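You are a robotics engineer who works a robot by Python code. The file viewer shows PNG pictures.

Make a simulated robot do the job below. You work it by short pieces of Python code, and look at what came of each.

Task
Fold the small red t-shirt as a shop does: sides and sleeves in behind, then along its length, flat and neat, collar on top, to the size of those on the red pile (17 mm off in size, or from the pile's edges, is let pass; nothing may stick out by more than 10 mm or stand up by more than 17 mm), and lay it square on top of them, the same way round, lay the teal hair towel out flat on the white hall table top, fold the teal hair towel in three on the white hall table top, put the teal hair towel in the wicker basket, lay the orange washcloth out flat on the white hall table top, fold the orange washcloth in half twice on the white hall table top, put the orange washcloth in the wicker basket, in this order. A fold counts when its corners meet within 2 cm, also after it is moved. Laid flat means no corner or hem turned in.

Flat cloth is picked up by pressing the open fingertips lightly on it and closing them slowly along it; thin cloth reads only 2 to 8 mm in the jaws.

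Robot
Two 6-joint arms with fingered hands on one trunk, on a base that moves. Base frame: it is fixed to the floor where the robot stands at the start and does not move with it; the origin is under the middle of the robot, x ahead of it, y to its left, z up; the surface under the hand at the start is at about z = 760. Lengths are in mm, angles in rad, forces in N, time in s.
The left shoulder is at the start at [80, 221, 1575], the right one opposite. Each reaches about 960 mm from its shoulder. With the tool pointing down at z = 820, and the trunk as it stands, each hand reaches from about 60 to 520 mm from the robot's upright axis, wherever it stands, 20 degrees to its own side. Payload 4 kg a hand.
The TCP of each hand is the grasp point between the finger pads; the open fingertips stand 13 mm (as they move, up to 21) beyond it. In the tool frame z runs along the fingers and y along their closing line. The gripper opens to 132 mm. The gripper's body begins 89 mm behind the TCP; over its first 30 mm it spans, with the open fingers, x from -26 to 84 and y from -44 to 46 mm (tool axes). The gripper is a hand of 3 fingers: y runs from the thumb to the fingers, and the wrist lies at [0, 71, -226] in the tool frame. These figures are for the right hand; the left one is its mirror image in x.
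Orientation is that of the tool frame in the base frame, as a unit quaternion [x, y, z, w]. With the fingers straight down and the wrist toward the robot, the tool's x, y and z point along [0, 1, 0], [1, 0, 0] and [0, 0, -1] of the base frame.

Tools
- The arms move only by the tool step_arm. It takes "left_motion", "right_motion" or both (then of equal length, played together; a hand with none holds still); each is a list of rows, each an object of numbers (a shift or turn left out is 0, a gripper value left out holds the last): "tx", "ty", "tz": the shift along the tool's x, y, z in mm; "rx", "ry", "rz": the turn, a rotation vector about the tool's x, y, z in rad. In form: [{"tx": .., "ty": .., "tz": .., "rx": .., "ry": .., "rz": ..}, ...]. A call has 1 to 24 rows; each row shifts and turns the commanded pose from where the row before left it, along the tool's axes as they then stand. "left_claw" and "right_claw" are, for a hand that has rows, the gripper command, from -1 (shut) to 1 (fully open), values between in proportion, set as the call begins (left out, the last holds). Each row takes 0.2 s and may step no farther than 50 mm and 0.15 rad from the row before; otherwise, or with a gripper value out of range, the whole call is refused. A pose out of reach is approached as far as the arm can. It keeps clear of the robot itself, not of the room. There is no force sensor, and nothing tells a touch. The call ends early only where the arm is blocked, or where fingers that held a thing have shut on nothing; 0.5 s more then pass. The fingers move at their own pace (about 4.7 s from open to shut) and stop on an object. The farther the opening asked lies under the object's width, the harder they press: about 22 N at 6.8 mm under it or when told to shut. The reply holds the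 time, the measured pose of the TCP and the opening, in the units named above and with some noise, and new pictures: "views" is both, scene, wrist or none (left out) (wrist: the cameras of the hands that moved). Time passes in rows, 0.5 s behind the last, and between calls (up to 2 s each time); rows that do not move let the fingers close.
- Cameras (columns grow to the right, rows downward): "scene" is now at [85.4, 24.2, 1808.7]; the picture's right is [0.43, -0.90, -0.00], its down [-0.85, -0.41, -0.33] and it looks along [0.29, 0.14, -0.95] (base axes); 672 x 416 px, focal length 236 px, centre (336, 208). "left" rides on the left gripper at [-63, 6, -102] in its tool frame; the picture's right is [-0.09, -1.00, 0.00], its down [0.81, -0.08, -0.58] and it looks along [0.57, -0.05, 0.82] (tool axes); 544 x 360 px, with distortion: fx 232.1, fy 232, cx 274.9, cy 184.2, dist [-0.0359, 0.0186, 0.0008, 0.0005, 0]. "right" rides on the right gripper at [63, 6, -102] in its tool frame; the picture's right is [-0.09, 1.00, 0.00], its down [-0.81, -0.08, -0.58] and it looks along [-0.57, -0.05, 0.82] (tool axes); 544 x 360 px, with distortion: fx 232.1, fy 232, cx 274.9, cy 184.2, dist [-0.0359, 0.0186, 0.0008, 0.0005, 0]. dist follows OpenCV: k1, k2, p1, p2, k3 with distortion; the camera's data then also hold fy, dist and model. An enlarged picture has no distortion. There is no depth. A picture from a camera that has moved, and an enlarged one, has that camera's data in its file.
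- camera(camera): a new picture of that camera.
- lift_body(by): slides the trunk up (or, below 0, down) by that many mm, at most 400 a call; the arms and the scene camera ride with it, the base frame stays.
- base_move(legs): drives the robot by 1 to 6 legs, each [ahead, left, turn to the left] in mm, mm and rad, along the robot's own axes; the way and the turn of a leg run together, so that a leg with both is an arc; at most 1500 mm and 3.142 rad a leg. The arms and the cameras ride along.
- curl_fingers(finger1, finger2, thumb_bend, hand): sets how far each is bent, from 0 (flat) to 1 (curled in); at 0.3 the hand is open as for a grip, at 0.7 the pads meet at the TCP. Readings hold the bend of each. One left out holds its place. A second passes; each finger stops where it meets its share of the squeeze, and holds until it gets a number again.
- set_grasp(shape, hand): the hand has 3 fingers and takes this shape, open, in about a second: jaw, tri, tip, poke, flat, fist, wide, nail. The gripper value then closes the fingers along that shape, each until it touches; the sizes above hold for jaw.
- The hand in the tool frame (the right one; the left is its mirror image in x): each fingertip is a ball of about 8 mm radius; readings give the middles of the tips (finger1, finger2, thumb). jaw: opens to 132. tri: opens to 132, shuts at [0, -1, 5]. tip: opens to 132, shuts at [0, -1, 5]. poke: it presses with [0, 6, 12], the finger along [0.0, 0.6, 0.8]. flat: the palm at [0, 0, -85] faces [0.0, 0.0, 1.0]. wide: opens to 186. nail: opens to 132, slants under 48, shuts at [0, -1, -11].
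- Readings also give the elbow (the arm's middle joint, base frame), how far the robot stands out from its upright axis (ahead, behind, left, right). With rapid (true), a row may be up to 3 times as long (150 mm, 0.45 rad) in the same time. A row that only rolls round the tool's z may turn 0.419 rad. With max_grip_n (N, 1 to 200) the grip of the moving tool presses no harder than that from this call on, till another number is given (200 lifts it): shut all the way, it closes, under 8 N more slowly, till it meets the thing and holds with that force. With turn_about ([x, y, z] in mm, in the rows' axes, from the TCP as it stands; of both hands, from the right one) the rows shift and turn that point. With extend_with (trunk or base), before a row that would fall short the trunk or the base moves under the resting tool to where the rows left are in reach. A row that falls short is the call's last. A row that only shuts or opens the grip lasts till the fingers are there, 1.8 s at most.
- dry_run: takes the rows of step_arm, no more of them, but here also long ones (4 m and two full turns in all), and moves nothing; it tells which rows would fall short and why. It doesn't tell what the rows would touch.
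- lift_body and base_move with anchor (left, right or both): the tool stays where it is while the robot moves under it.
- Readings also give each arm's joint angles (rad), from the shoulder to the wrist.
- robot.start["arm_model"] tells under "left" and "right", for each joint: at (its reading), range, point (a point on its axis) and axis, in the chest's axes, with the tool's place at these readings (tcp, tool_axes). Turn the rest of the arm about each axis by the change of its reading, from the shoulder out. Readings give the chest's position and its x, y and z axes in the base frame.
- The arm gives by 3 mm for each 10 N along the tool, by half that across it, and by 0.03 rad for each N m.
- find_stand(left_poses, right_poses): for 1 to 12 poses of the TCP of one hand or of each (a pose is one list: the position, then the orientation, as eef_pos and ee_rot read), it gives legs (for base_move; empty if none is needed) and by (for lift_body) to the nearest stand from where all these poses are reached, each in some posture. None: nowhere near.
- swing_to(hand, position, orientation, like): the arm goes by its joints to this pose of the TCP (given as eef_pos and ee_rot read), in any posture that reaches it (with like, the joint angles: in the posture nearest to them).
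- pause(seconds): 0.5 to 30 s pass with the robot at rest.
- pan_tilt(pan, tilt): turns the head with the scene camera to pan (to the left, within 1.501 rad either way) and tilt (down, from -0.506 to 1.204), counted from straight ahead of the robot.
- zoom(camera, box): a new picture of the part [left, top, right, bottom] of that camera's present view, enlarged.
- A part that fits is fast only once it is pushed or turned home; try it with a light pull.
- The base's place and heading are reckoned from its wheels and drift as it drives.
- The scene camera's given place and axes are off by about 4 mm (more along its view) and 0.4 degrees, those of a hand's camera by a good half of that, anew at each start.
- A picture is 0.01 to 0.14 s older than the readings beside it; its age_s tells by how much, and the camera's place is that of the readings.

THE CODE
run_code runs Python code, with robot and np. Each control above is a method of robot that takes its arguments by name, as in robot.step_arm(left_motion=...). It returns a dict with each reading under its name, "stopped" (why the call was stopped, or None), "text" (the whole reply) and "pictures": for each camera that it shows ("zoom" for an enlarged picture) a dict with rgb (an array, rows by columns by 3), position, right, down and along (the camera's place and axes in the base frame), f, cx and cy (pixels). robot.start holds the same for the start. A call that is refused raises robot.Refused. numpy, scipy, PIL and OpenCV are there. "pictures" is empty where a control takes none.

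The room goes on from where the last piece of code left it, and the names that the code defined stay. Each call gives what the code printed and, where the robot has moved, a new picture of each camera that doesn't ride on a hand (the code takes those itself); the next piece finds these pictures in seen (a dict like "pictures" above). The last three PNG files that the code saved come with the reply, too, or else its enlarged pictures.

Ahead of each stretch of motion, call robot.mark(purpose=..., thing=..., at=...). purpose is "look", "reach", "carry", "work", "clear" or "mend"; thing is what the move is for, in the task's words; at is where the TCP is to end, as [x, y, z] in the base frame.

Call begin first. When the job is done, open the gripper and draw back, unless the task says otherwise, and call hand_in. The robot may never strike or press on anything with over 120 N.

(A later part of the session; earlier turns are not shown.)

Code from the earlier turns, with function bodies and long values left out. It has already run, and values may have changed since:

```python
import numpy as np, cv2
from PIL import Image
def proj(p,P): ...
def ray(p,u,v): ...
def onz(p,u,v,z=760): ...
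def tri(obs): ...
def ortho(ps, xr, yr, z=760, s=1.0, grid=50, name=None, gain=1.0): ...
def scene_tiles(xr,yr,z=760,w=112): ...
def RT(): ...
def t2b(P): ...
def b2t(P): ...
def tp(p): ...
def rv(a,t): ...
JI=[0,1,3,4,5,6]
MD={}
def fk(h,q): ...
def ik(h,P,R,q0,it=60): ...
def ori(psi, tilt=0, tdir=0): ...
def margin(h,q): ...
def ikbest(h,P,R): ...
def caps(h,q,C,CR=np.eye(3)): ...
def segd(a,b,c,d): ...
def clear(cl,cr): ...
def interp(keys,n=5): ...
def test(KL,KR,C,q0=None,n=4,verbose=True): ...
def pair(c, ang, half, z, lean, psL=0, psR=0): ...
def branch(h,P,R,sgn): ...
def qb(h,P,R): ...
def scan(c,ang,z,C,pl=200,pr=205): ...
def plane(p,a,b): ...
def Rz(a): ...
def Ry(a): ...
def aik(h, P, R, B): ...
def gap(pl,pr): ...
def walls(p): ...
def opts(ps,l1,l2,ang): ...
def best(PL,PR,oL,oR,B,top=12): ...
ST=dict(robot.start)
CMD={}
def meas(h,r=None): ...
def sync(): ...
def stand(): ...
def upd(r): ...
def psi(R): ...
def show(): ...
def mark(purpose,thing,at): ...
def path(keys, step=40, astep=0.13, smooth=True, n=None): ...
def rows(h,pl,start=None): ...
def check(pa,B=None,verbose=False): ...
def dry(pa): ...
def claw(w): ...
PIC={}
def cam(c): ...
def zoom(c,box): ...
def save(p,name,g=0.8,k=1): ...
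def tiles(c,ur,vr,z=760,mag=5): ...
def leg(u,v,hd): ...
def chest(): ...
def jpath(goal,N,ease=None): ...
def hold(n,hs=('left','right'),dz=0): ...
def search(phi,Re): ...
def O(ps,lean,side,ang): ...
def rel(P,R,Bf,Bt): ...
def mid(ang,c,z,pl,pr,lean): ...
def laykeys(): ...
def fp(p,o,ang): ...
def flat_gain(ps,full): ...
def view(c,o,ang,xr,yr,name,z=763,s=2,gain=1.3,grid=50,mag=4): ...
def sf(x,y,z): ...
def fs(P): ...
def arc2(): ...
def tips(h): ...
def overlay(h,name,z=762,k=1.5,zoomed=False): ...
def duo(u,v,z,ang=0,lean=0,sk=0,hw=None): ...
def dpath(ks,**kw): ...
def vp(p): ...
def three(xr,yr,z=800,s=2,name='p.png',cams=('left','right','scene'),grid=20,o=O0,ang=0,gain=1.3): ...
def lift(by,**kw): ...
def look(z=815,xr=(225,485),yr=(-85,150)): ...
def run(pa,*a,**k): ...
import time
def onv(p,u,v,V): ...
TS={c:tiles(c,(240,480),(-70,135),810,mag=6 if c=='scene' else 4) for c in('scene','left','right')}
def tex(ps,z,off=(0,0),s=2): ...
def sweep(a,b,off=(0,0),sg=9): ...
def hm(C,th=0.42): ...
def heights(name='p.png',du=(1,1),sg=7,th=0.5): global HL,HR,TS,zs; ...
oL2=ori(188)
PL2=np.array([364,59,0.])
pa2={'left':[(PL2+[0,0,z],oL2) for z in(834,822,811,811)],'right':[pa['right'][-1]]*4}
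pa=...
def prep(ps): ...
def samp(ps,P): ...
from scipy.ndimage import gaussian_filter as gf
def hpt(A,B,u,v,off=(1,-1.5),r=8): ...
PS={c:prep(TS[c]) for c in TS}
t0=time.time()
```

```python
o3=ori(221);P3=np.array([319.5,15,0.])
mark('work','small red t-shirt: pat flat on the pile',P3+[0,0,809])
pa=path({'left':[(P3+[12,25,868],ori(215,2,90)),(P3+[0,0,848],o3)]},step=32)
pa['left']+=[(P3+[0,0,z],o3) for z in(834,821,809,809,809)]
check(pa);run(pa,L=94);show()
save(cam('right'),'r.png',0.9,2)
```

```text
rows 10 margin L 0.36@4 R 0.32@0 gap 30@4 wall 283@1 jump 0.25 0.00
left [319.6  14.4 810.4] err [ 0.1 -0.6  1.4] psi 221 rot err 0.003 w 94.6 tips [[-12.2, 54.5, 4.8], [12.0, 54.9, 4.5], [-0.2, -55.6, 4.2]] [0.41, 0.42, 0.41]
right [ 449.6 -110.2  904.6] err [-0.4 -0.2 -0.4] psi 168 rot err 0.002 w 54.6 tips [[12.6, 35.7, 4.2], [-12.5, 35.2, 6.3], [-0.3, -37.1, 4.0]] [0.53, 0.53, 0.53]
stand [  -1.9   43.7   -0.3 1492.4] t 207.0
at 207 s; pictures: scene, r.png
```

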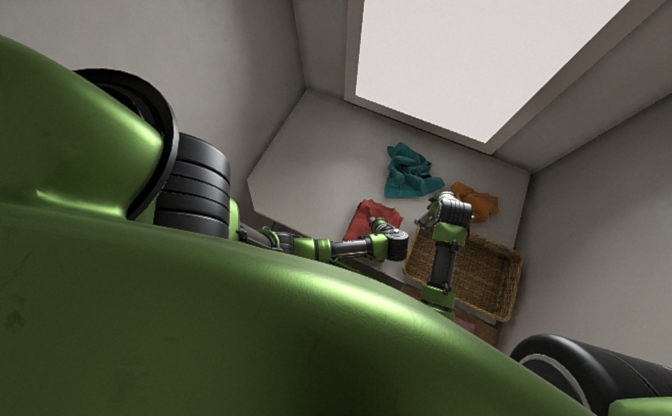

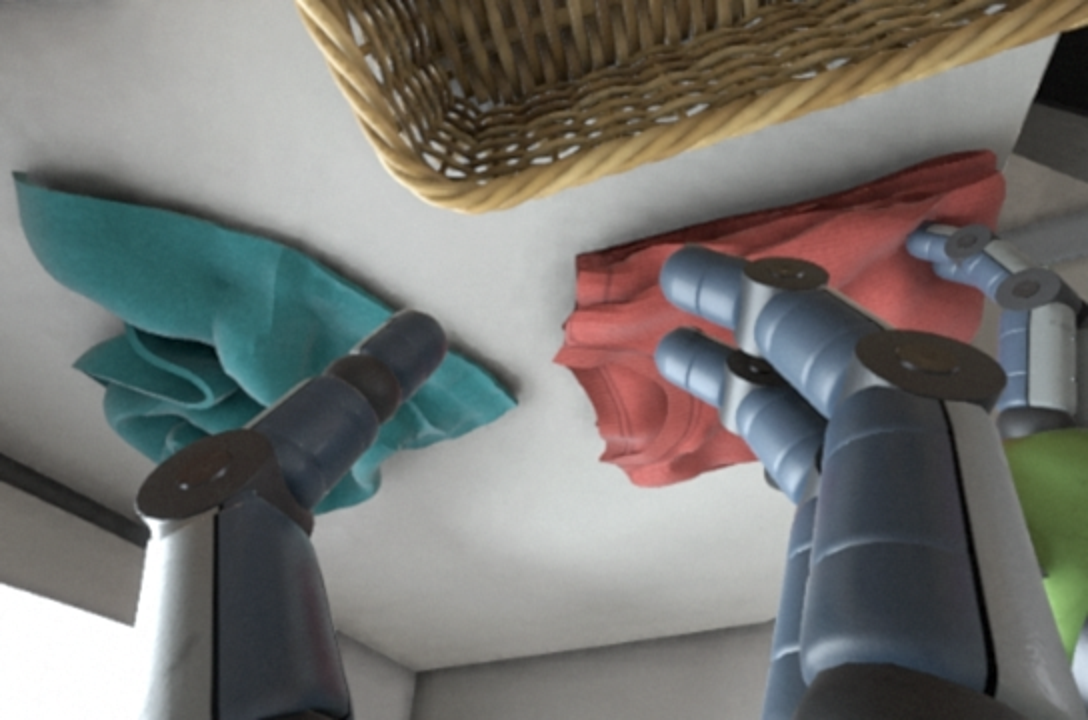

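```python
pr=PIC['right'];ps=cam('scene')
def sobs(u,v,z): 
    c=proj(PIC['scene'],np.array([[u,v,z]],float))[0];return (PIC['scene'],c[0],c[1])
print('A',tri([(pr,518/2,403/2),sobs(514,42.5,775)]))
print('B',tri([(pr,12/2,171/2),sobs(680.5,-178,775)]))
print('kink',tri([(pr,308/2,256/2),sobs(592,-110,775)]))
save(zoom('right',[0,60,180,180]),'r.png',0.8,2)
print({k:ST[k] for k in ST if 'stands' in k or 'out' in k})
def tst(PL,oL,PR,oR,B):
    a=aik('left',np.array(PL,float),oL[None],B);b=aik('right',np.array(PR,float),oR[None],B)
    return 'L %s %.2f R %s %.2f gap %.0f wall %.0f'%(np.round(a[0][0][JI],2).tolist(),a[1][0],np.round(b[0][0][JI],2).tolist(),b[1][0],gap(a[2],b[2])[0,0],min(walls(a[2])[0],walls(b[2])[0]))
for cz in(1492,1440,1400):
    B=(-1.9,43.7,-0.3,cz);print(cz,tst([530,30,773],ori(220),[675,-145,773],ori(160),B))
print({h:MD[h]['rg'][JI].round(2).tolist() for h in MD})
```

```text
A (array([515.3,  42.3, 770.9]), [np.float64(0.5292262693908709), np.float64(0.529226269390762)])
B (array([ 689.9, -182. ,  760.6]), [np.float64(0.3367373979642715), np.float64(0.33673739796432506)])
kink (array([ 581.7, -107.1,  780.8]), [np.float64(6.432287032298271), np.float64(6.432287032298456)])
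{'stands out': [520.0, 290.0, 320.0, 300.0], "left joints allow a turn about the tool's z of": [1.396, -0.873], "right joints allow a turn about the tool's z of": [1.571, -0.175], 'right hand out of reach, approached as far as the arm can': 'row 9 (row 9: joint 5 at its end (1 is at the shoulder); short by 12.0 mm and 0.052 rad)'}
1492 L [-0.61, 0.4, 0.78, -0.77, -1.11, -1.5] 0.15 R [-0.11, 0.72, 0.21, -0.81, -0.4, -2.01] -0.09 gap 51 wall 185
1440 L [-0.61, 0.31, 1.07, -0.71, -1.26, -1.65] 0.39 R [-0.11, 0.51, 0.77, -0.47, -0.68, -2.41] 0.14 gap 32 wall 185
1400 L [-0.61, 0.29, 1.23, -0.69, -1.36, -1.74] 0.57 R [-0.11, 0.45, 0.98, -0.4, -0.83, -2.51] 0.31 gap 27 wall 185
{'left': [[-1.87, 1.87], [-1.15, 2.16], [0.03, 2.57], [-2.86, 2.86], [-2.01, 2.01], [-3.0, 3.0]], 'right': [[-1.87, 1.87], [-1.15, 2.16], [0.03, 2.57], [-2.86, 2.86], [-2.01, 2.01], [-3.0, 3.0]]}
at 207 s; pictures: r.png
```

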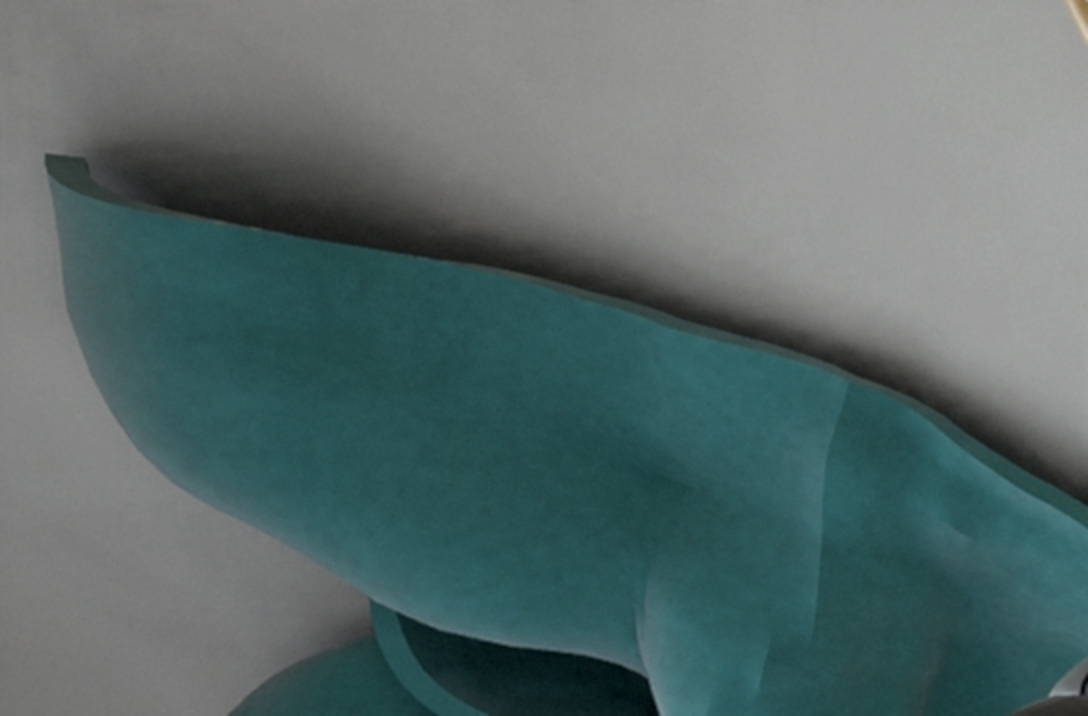

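```python
view('scene',np.array([0.,0.]),0,(495,825),(-200,150),'t.png',z=780,s=3.2,gain=2.2,grid=50,mag=6)
save(zoom('right',[20,130,150,230]),'r.png',0.7,2)
save(cam('left'),'l.png',0.8,2)
```

```text
at 207 s; pictures: t.png, r.png, l.png
```

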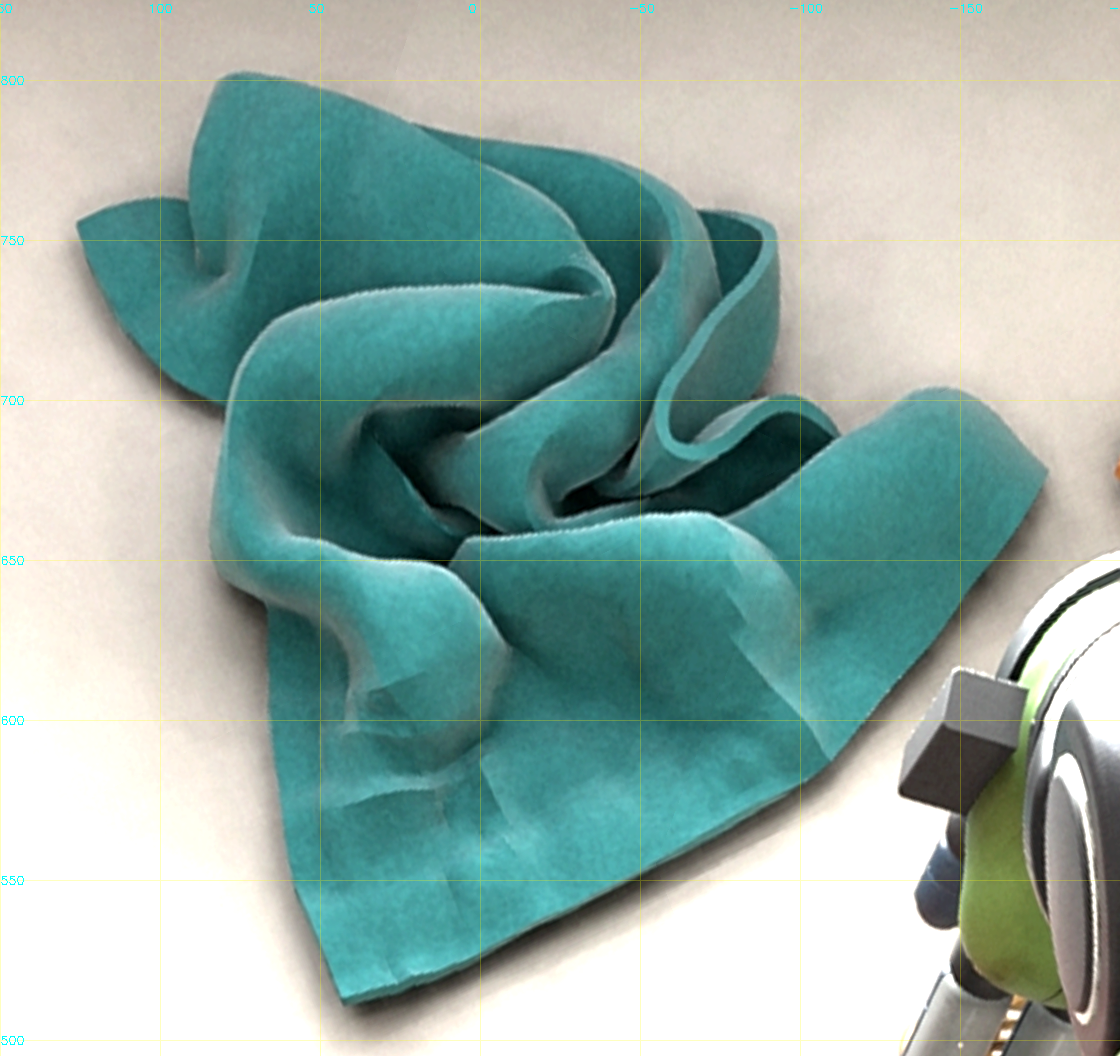

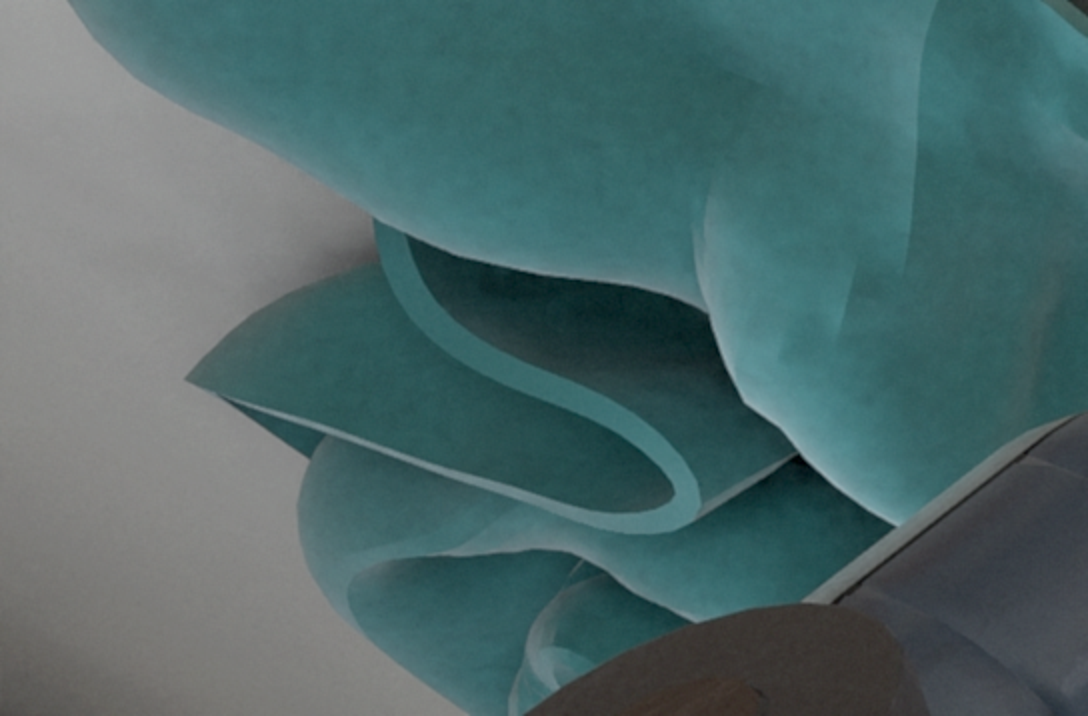

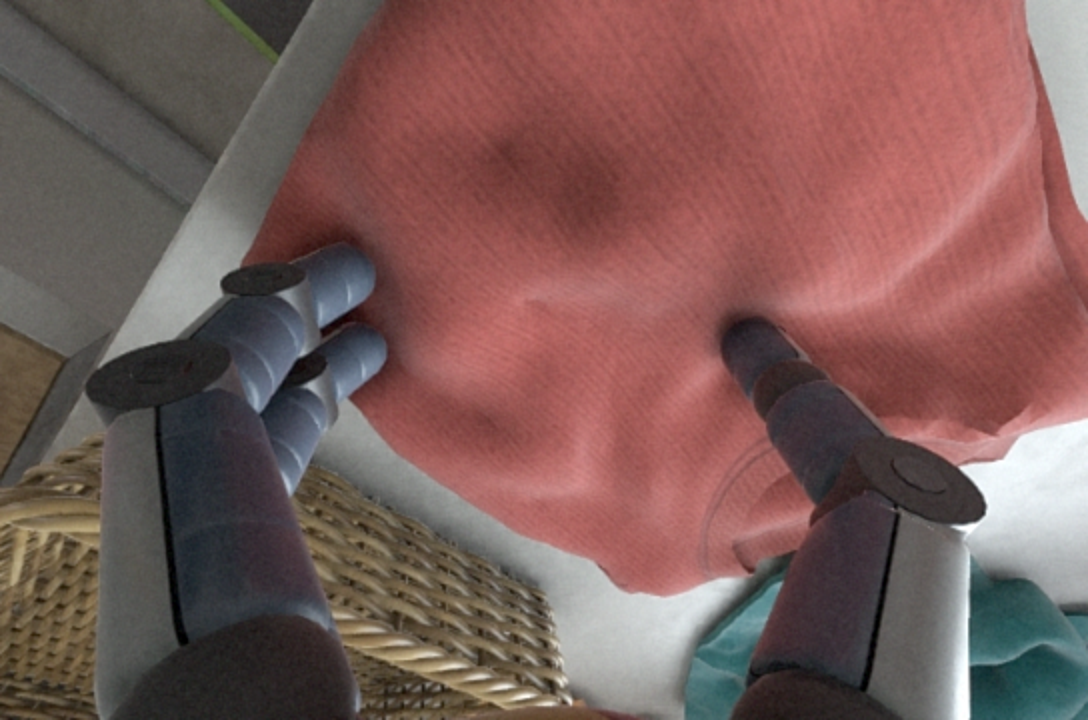

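```python
def oo(psis,tilts=(0,10,20),dirs=range(0,360,45)):
    o=[(p,t,d) for p in psis for t in tilts for d in (dirs if t else [0])];return o,np.array([ori(*x) for x in o])
oLs=oo([190,205,220]);oRs=oo([105,120])
PC=np.array([752,112,773.]);PA=np.array([532,35,773.])
for v in(44,120,200,260):
    for hd in(0,-15,-30):
        for cz in(1350,1420):
            b=best(PC,PA,oLs,oRs,(0,v,hd,cz),top=60);print(v,hd,cz,'%.2f'%b[0],b[1],b[2],'%.2f %.2f %.0f'%b[3:])
```

```text
44 0 1350 0.25 (190, 20, 135) (120, 20, 225) 0.25 0.58 52
44 0 1420 -0.02 (190, 20, 135) (120, 20, 225) -0.02 0.75 70
44 -15 1350 0.35 (205, 20, 90) (120, 20, 270) 0.35 0.56 74
44 -15 1420 0.27 (190, 20, 135) (120, 20, 270) 0.27 0.34 61
44 -30 1350 0.30 (205, 20, 90) (120, 20, 270) 0.49 0.30 62
44 -30 1420 0.20 (205, 20, 90) (120, 20, 225) 0.34 0.20 56
120 0 1350 0.14 (190, 20, 135) (120, 20, 225) 0.14 0.67 74
120 0 1420 -0.13 (190, 20, 135) (120, 20, 225) -0.13 0.84 85
120 -15 1350 0.39 (190, 20, 135) (120, 20, 270) 0.47 0.58 79
120 -15 1420 0.18 (190, 20, 135) (120, 20, 225) 0.18 0.63 74
120 -30 1350 0.42 (205, 20, 90) (120, 20, 270) 0.57 0.42 87
120 -30 1420 0.31 (190, 20, 135) (120, 20, 225) 0.45 0.34 63
200 0 1350 -0.03 (190, 20, 135) (120, 20, 225) -0.03 0.76 91
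200 0 1420 -0.29 (190, 20, 135) (120, 20, 225) -0.29 0.94 96
200 -15 1350 0.31 (190, 20, 135) (120, 20, 225) 0.31 0.78 87
200 -15 1420 0.03 (190, 20, 135) (120, 20, 225) 0.03 0.73 91
200 -30 1350 0.48 (190, 20, 90) (120, 20, 225) 0.48 0.73 113
200 -30 1420 0.32 (190, 20, 135) (120, 20, 225) 0.32 0.43 84
260 0 1350 -0.19 (190, 20, 135) (120, 20, 180) -0.19 0.79 76
260 0 1420 -0.45 (190, 20, 135) (120, 20, 225) -0.45 0.99 103
260 -15 1350 0.15 (190, 20, 135) (120, 20, 180) 0.15 0.85 67
260 -15 1420 -0.12 (190, 20, 135) (120, 20, 225) -0.12 0.76 104
260 -30 1350 0.47 (190, 20, 135) (120, 20, 225) 0.48 0.75 95
260 -30 1420 0.19 (190, 20, 135) (120, 20, 225) 0.19 0.46 96
at 207 s; pictures: none, as the robot has not moved
```

```python
mark('reach','teal hair towel: far left corner',[750,112,775])
pa=path({'left':[(P3+[0,0,848],o3),([410,85,880],ori(210,4,110)),([650,150,865],ori(198,10,150))]},step=42)
check(pa);run(pa,L=52)
lift(-115,anchor='both');show()
save(cam('left'),'l.png',0.8,2)
view('scene',np.array([0.,0.]),0,(220,490),(-90,160),'t.png',z=808,s=3,gain=1.7,grid=20,mag=6)
```

```text
rows 11 margin L 0.36@0 R 0.32@0 gap 31@0 wall 228@10 jump 0.16 0.00
left [649.8 149.6 866.4] err [-0.2 -0.4  1.4] psi 198 rot err 0.003 w 51.8 tips [[-12.2, 34.3, 5.0], [11.9, 32.5, 4.6], [0.1, -34.7, 4.8]] [0.54, 0.55, 0.54]
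right [ 449.8 -109.4  905.4] err [-0.2  0.6  0.4] psi 168 rot err 0.004 w 54.6 tips [[12.6, 35.7, 4.2], [-12.5, 35.2, 6.3], [-0.3, -37.1, 4.0]] [0.53, 0.53, 0.53]
stand [  -1.9   43.7   -0.3 1377.3] t 212.7
at 213 s; pictures: scene, l.png, t.png
```

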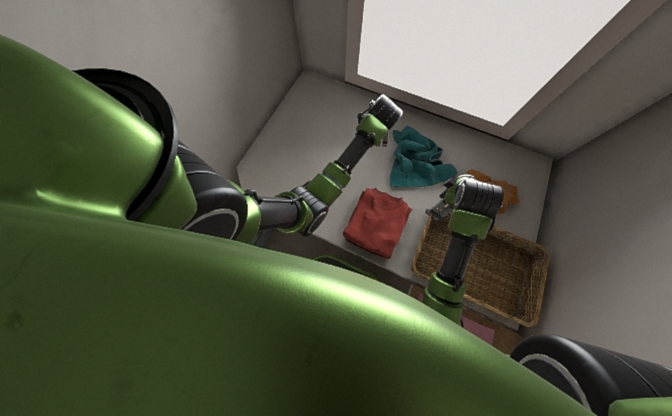

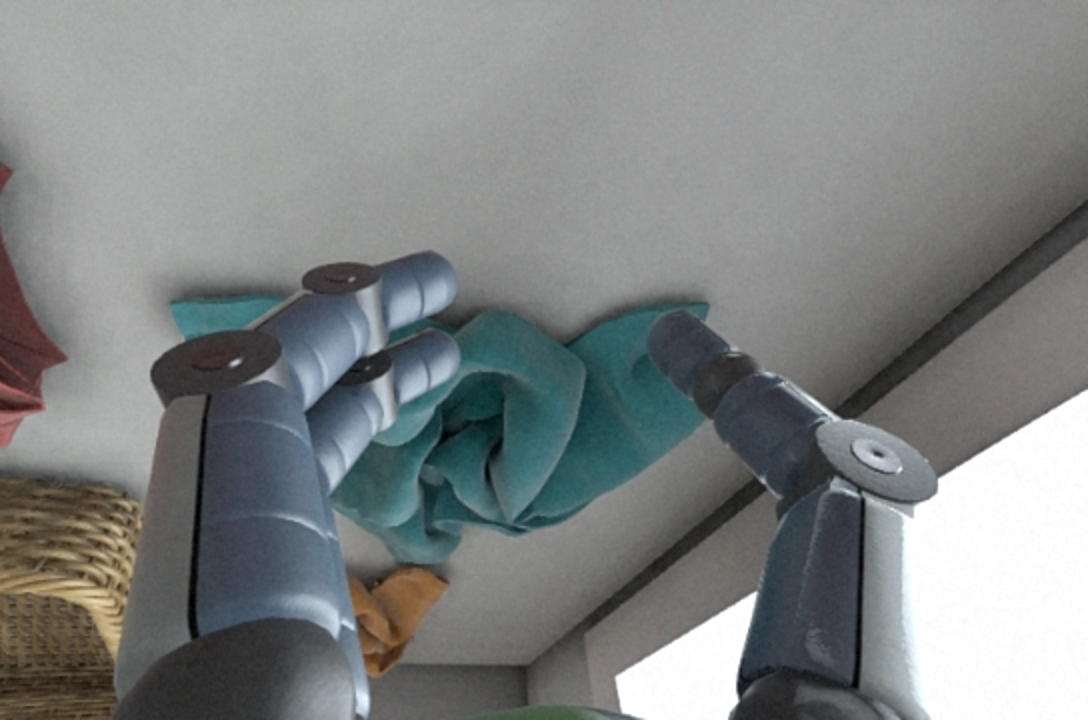

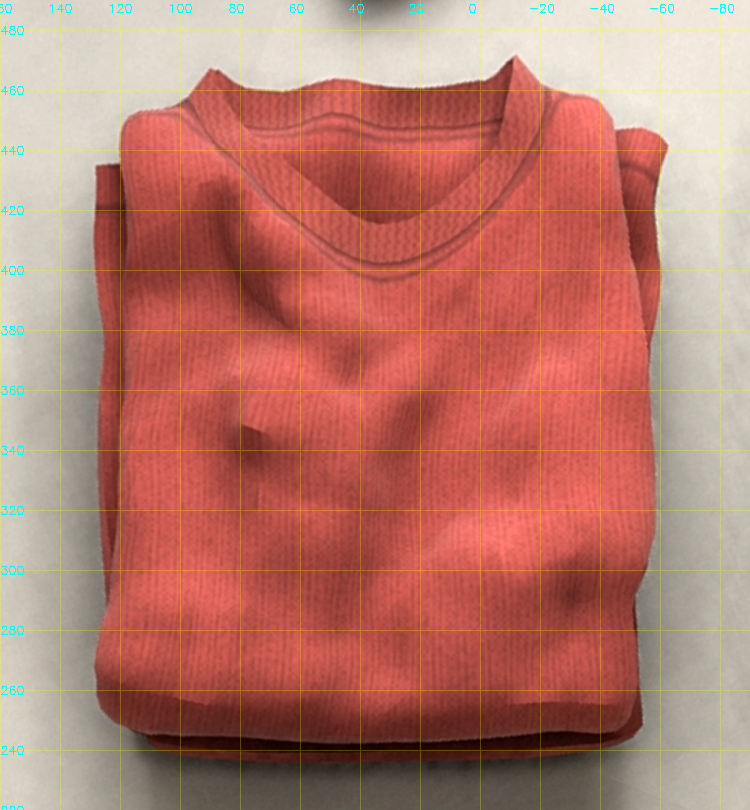

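```python
save(zoom('left',[190,120,380,245]),'l.png',0.75,2)
pl=PIC['left'];cam('scene')
print('C',tri([(pl,709/2,304/2),sobs(755.5,126,780)]),np.round(onz(pl,709/2,304/2,765)))
print('A',np.round(onz(pl,171/2,303/2,771)))
TS={c:tiles(c,(240,480),(-70,135),810,mag=6 if c=='scene' else 4) for c in('scene','right')}
zs=np.arange(792,836,0.5);HR=sweep('scene','right',(1,-1.5),7);Image.fromarray(hm(HR,0.47)).save('p.png')
save(zoom('right',[250,60,510,260]),'r.png',0.9,2)
```

```text
C (array([765.6, 127. , 764.8]), [np.float64(1.7512419937545995), np.float64(1.7512419937546755)]) [763. 128. 765.]
A [518.  47. 771.]
at 213 s; pictures: l.png, p.png, r.png
```

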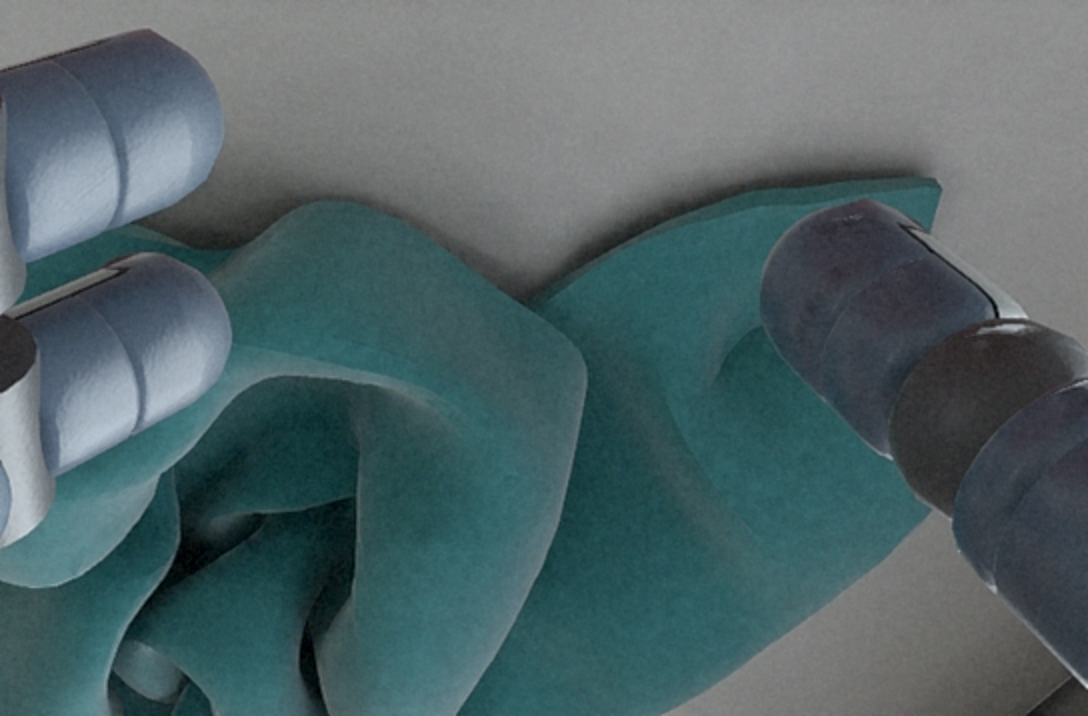

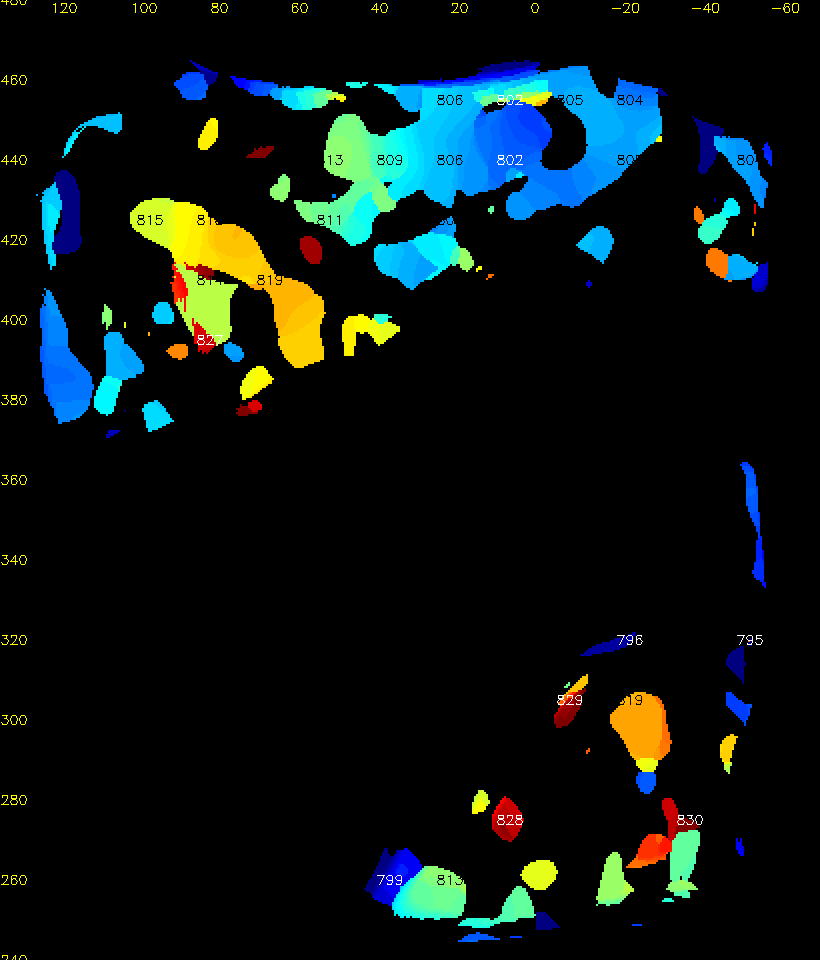

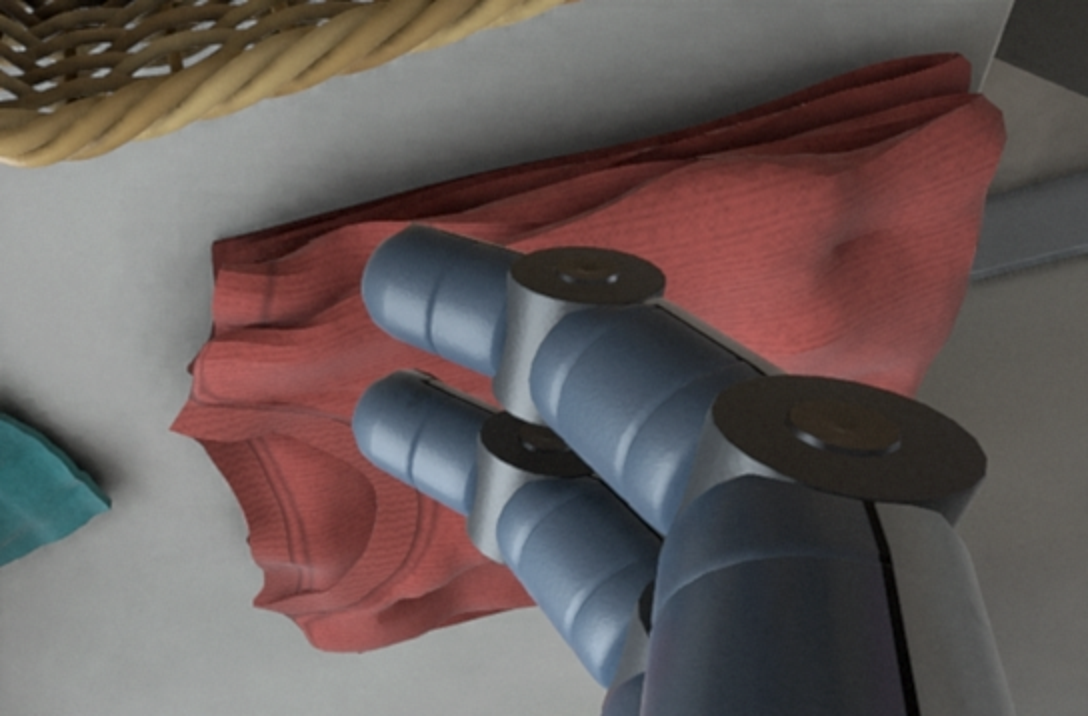

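```python
three((670,830),(30,170),z=766,s=4,name='p.png',cams=('left','scene'),grid=20,gain=1.9)
B0=stand()
for ps in(180,190,198,210):
  for t,d in((0,0),(8,180),(14,180),(10,135),(14,160)):
    q,m,p=aik('left',np.array([755,105,773.]),ori(ps,t,d)[None],B0);print(ps,t,d,np.round(q[0][JI],2).tolist(),'%.2f'%m[0],'wall %.0f'%walls(p)[0])
```

```text
180 0 0 [-0.25, 0.92, 0.21, -0.37, -0.47, -2.62] -0.11 wall 105
180 8 180 [-0.26, 0.74, 0.51, -0.45, -0.47, -2.55] 0.01 wall 122
180 14 180 [-0.27, 0.63, 0.67, -0.55, -0.44, -2.46] 0.09 wall 132
180 10 135 [-0.22, 0.71, 0.56, -0.17, -0.45, -2.75] 0.03 wall 120
180 14 160 [-0.24, 0.62, 0.7, -0.36, -0.42, -2.6] 0.10 wall 131
190 0 0 [-0.27, 0.92, 0.21, -0.56, -0.56, -2.3] -0.13 wall 105
190 8 180 [-0.28, 0.78, 0.44, -0.67, -0.53, -2.2] -0.01 wall 122
190 14 180 [-0.29, 0.66, 0.63, -0.76, -0.52, -2.13] 0.06 wall 132
190 10 135 [-0.24, 0.74, 0.52, -0.42, -0.5, -2.38] 0.02 wall 120
190 14 160 [-0.26, 0.64, 0.67, -0.59, -0.49, -2.24] 0.08 wall 131
198 0 0 [-0.28, 0.92, 0.21, -0.66, -0.64, -2.1] -0.16 wall 105
198 8 180 [-0.3, 0.85, 0.29, -0.85, -0.57, -1.91] -0.04 wall 122
198 14 180 [-0.31, 0.69, 0.57, -0.88, -0.59, -1.91] 0.04 wall 132
198 10 135 [-0.25, 0.77, 0.46, -0.57, -0.56, -2.13] -0.00 wall 120
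198 14 160 [-0.28, 0.66, 0.62, -0.72, -0.56, -2.01] 0.06 wall 131
210 0 0 [-0.3, 0.93, 0.21, -0.74, -0.78, -1.87] -0.22 wall 105
210 8 180 [-0.32, 0.9, 0.21, -0.94, -0.69, -1.65] -0.09 wall 122
210 14 180 [-0.33, 0.76, 0.43, -0.99, -0.7, -1.61] -0.01 wall 132
210 10 135 [-0.27, 0.9, 0.21, -0.78, -0.6, -1.73] -0.05 wall 120
210 14 160 [-0.3, 0.72, 0.53, -0.84, -0.67, -1.73] 0.02 wall 131
at 213 s; pictures: p.png
```

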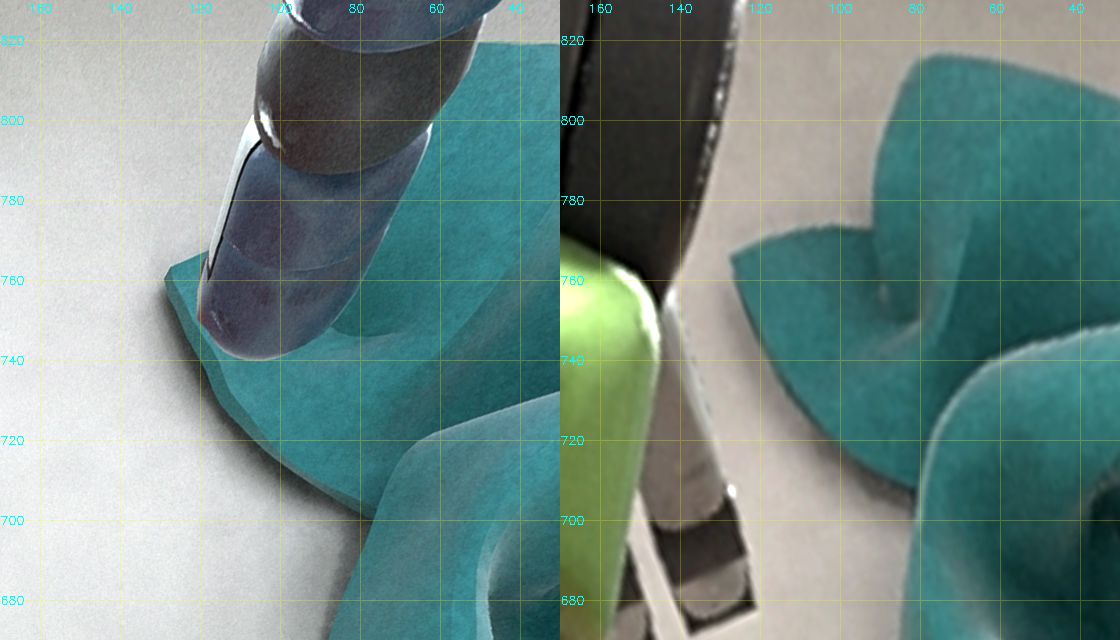

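```python
def D(a): return np.array([np.cos(np.radians(a)),np.sin(np.radians(a)),0])
Bn=(-1.9,60,-18,1377.3)
check(hold(1),Bn,True)
oC=ori(196,2,16);PC=np.array([757.5,103.7,773.8])
pa=path({'left':[(PC+[-12,12,52],oC),(PC+[0,0,22],oC)]},step=35)
check(pa,Bn,True)
print(tst(PC,oC,CMD['right'][0],CMD['right'][1],Bn))
print(tst([690,260,840],ori(225,10,150),[535,32,774],ori(112),Bn))
```

```text
rows 1 margin L 0.48@0 R 0.23@0 gap 201@0 wall 228@0 jump 0.00 0.00
0 [0.08, 0.11, 1.77, -0.34, -1.12, -2.52] 0.48 [-0.44, 0.05, 2.0, -0.11, -1.37, -2.77] 0.23 201 228
rows 5 margin L 0.25@4 R 0.23@0 gap 184@4 wall 98@4 jump 0.18 0.00
0 [0.08, 0.23, 1.61, -0.34, -1.13, -2.53] 0.47 [-0.44, 0.05, 2.0, -0.11, -1.37, -2.77] 0.23 202 189
1 [0.07, 0.34, 1.44, -0.35, -1.12, -2.54] 0.47 [-0.44, 0.05, 2.0, -0.11, -1.37, -2.77] 0.23 197 155
2 [0.06, 0.43, 1.26, -0.36, -1.1, -2.53] 0.48 [-0.44, 0.05, 2.0, -0.11, -1.37, -2.77] 0.23 194 128
3 [0.05, 0.52, 1.09, -0.38, -1.05, -2.5] 0.41 [-0.44, 0.05, 2.0, -0.11, -1.37, -2.77] 0.23 189 108
4 [0.04, 0.58, 0.91, -0.41, -0.95, -2.44] 0.25 [-0.44, 0.05, 2.0, -0.11, -1.37, -2.77] 0.23 184 98
L [0.04, 0.6, 0.81, -0.44, -0.87, -2.39] 0.17 R [-0.44, 0.05, 2.0, -0.11, -1.37, -2.77] 0.23 gap 183 wall 98
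L [0.28, 0.22, 1.56, -0.46, -1.17, -2.22] 0.79 R [-0.81, 0.58, 0.84, -0.69, -1.53, -1.39] 0.19 gap 48 wall 188
at 213 s; pictures: none, as the robot has not moved
```

```python
upd(robot.base_move(legs=[leg(-1.9,60,-18)],anchor='both'));show();sync()
pa=path({'left':[(PC+[-12,12,52],oC),(PC+[0,0,20],oC)]},step=35)
check(pa);run(pa,L=37);show()
overlay('left','l.png',765,2)
three((670,830),(30,170),z=766,s=4,name='p.png',cams=('left','scene'),grid=20,gain=1.9)
```

```text
left [649.6 151.3 865.4] err [-0.4  1.3  0.4] psi 199 rot err 0.002 w 51.8 tips [[-12.2, 34.3, 5.0], [11.9, 32.5, 4.6], [0.1, -34.7, 4.8]] [0.54, 0.55, 0.54]
right [ 449.6 -108.1  904.9] err [-0.4  1.9 -0.1] psi 168 rot err 0.003 w 54.6 tips [[12.6, 35.7, 4.2], [-12.5, 35.2, 6.3], [-0.3, -37.1, 4.0]] [0.53, 0.53, 0.53]
stand [  -2.5   59.3  -17.8 1377.3] t 215.9
rows 5 margin L 0.24@4 R 0.24@0 gap 182@4 wall 98@4 jump 0.18 0.00
left [756.8 103.4 794. ] err [-0.7 -0.3  0.2] psi 196 rot err 0.008 w 36.7 tips [[-11.8, 27.3, 5.7], [11.6, 27.3, 5.7], [-0.1, -27.9, 4.3]] [0.58, 0.59, 0.59]
right [ 449.4 -108.   904.9] err [-0.2  0.1  0. ] psi 168 rot err 0.003 w 54.6 tips [[12.6, 35.7, 4.2], [-12.5, 35.2, 6.3], [-0.3, -37.1, 4.0]] [0.53, 0.53, 0.53]
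stand [  -2.5   59.4  -17.8 1377.3] t 217.7
at 218 s; pictures: scene, l.png, p.png
```

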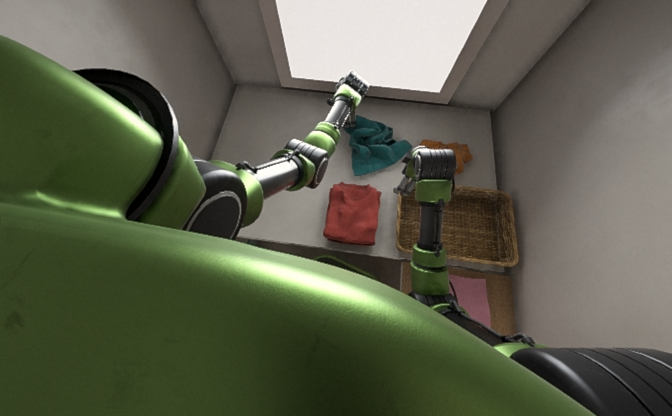

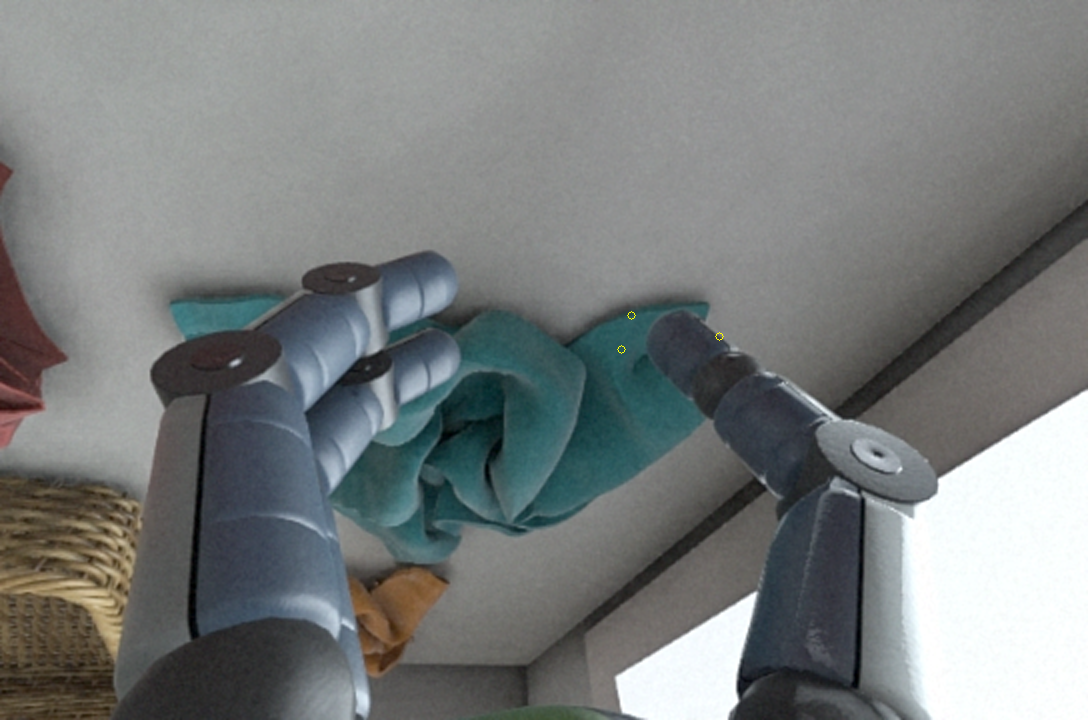

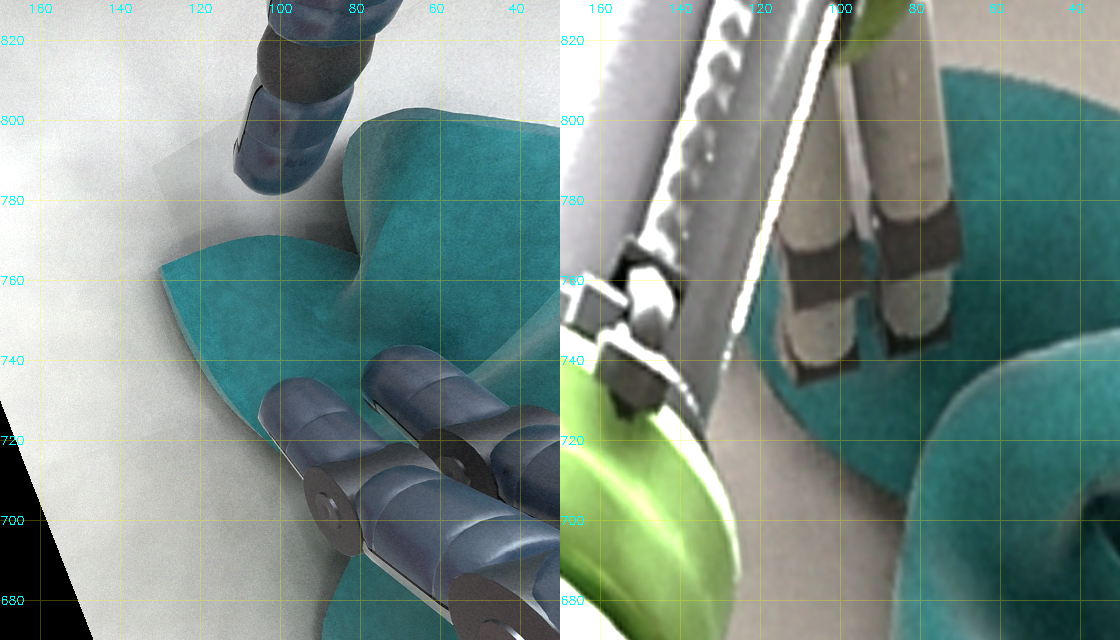

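```python
def down(goal,n=3):
    pa=path({h:[g] for h,g in goal.items()},n=n);run(pa)
def pinch(inner,wend=8,extra=2,**kw):
    # inner: {hand:+1 if the two fingers stay put, -1 if the thumb stays put, 0 symmetric}
    pa={};W={h:ST[h+'_gripper_width'] if h+'_gripper_width' in ST else None for h in inner}
    W={h:(lambda t:(t[0][1]+t[1][1])/2-t[2][1]-17)(np.array(TIP(h))) for h in inner}
    N=max(int(np.ceil((w-wend)/5.6)) for w in W.values())+extra
    for h,s in inner.items():
        P,R=CMD[h];d=R[:,1].copy();d[2]=0;d/=np.linalg.norm(d)
        pa[h]=[(P+s*d*min((i+1)*5.6,W[h]-wend)/2,R) for i in range(N)]
    return run(pa,**{h[0].upper():0 for h in inner},**kw)
print([k for k in ST])
```

```text
['stopped', 'text', 't', 'left_eef_pos', 'left_ee_rot', 'left_gripper_width', 'left_shape', 'left_bend', 'left_fingertips', 'left_joint angles', 'left_elbow', 'right_eef_pos', 'right_ee_rot', 'right_gripper_width', 'right_shape', 'right_bend', 'right_fingertips', 'right_joint angles', 'right_elbow', 'trunk travel left (down, up)', 'robot x, y, heading', 'stands out', 'chest position', 'chest axes', 'head pan, tilt', 'pictures', 'arm_model', "left joints allow a turn about the tool's z of", "right joints allow a turn about the tool's z of", 'right hand out of reach, approached as far as the arm can', 'stopped in row 5 (right hand)']
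at 218 s; pictures: none, as the robot has not moved
```

```python
TIP=lambda h:ST[h+'_fingertips']
print(ST['trunk travel left (down, up)'])
mark('reach','teal hair towel: far left corner',PC)
down({'left':(PC,oC)},2);print(tips('left'))
pinch({'left':1});show()
save(cam('left'),'l.png',0.8,2);save(zoom('left',[200,110,380,230]),'p.png',0.8,2)
```

```text
[-630.0, 210.0]
[[727.9 106.7 771.3]
 [734.5  84.3 771.5]
 [784.2 111.  770.8]]
left [743.7  98.7 776.1] err [ 0.7 -0.8  2.3] psi 196 rot err 0.009 w 1.4 tips [[-12.3, 9.1, 5.5], [11.9, 9.3, 4.1], [-0.2, -11.2, 4.4]] [0.7, 0.7, 0.69]
right [ 449.6 -108.2  904.9] err [-0.  -0.1  0. ] psi 168 rot err 0.003 w 54.6 tips [[12.6, 35.7, 4.2], [-12.5, 35.2, 6.3], [-0.3, -37.1, 4.0]] [0.53, 0.53, 0.53]
stand [  -2.5   59.4  -17.8 1377.2] t 220.9
at 221 s; pictures: scene, l.png, p.png
```

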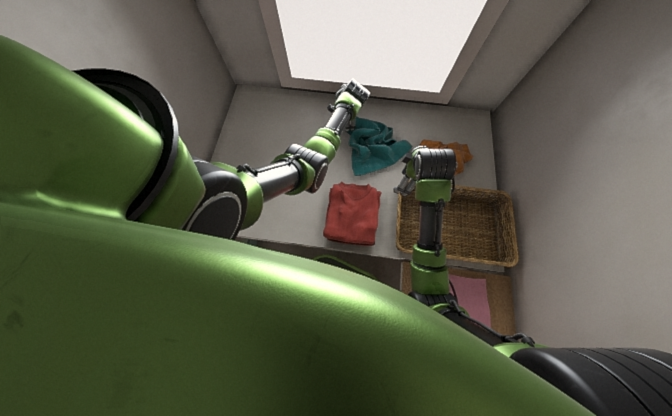

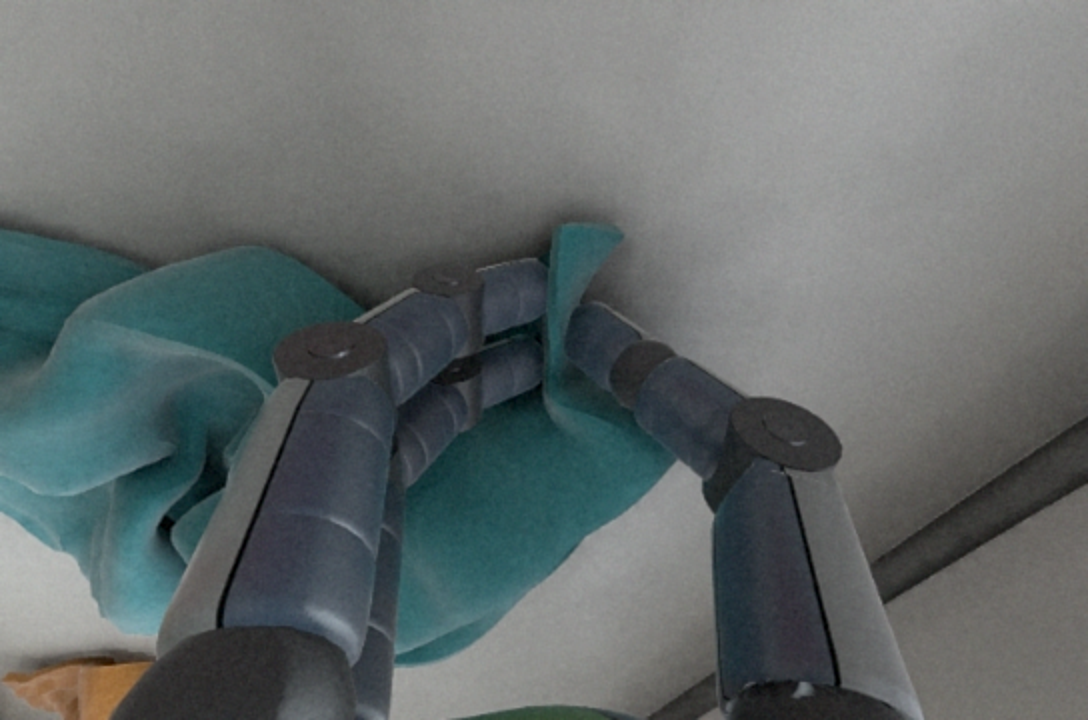

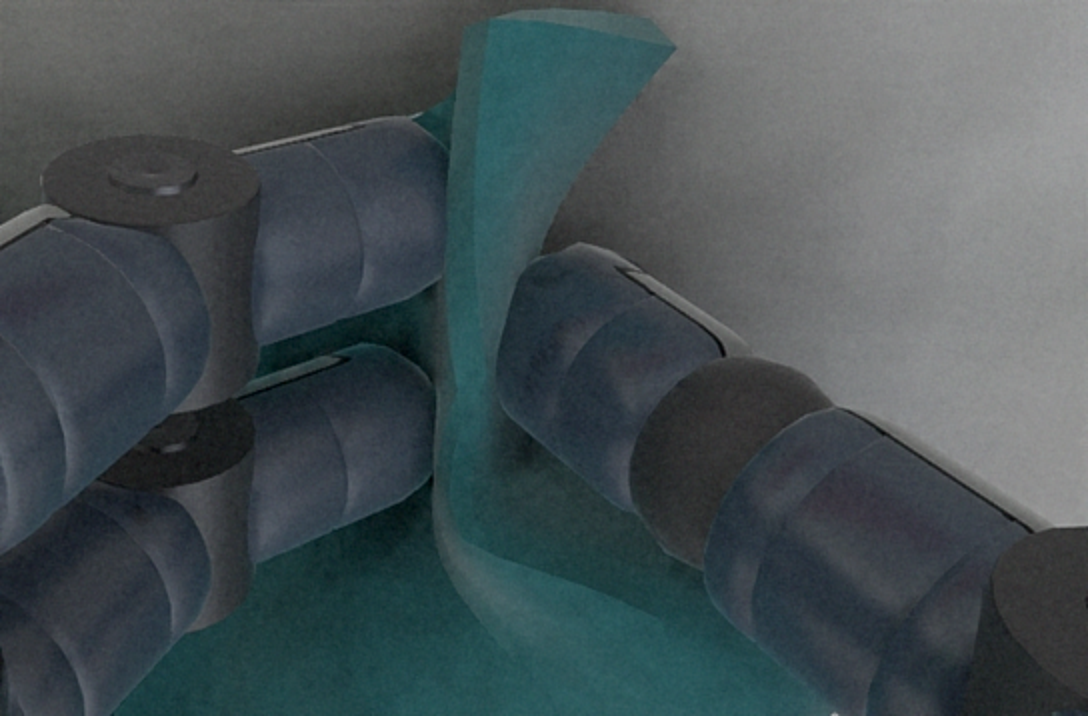

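```python
mark('work','teal hair towel: lift by two corners',[700,235,850])
pa=path({'left':[(CMD['left'][0]+[-3,8,25],ori(198,3,150)),([700,235,850],ori(220,8,150))],'right':[([460,-100,900],ori(162,8,-90)),([525,-15,865],ori(125,8,-110))]},step=28)
check(pa);run(pa,R=45);show()
save(cam('left'),'l.png',0.8,2);save(cam('right'),'r.png',0.8,2)
view('scene',np.array([0.,0.]),0,(470,850),(-220,300),'t.png',z=768,s=2,gain=1.8,grid=50,mag=5)
```

```text
rows 7 margin L 0.42@0 R 0.35@0 gap 111@6 wall 125@0 jump 0.09 0.14
left [699.5 235.3 850.1] err [-0.5  0.3  0.1] psi 220 rot err 0.006 w 1.7 tips [[-12.1, 8.0, 5.0], [11.9, 9.3, 4.1], [-0.5, -9.8, 4.2]] [0.7, 0.7, 0.69]
right [525.1 -15.1 865. ] err [ 0.1 -0.1  0. ] psi 125 rot err 0.006 w 43.7 tips [[12.3, 29.7, 5.6], [-11.7, 29.9, 4.9], [-0.1, -31.4, 3.8]] [0.56, 0.56, 0.57]
stand [  -2.5   59.4  -17.8 1377.3] t 223.1
at 223 s; pictures: scene, l.png, r.png, t.png
```

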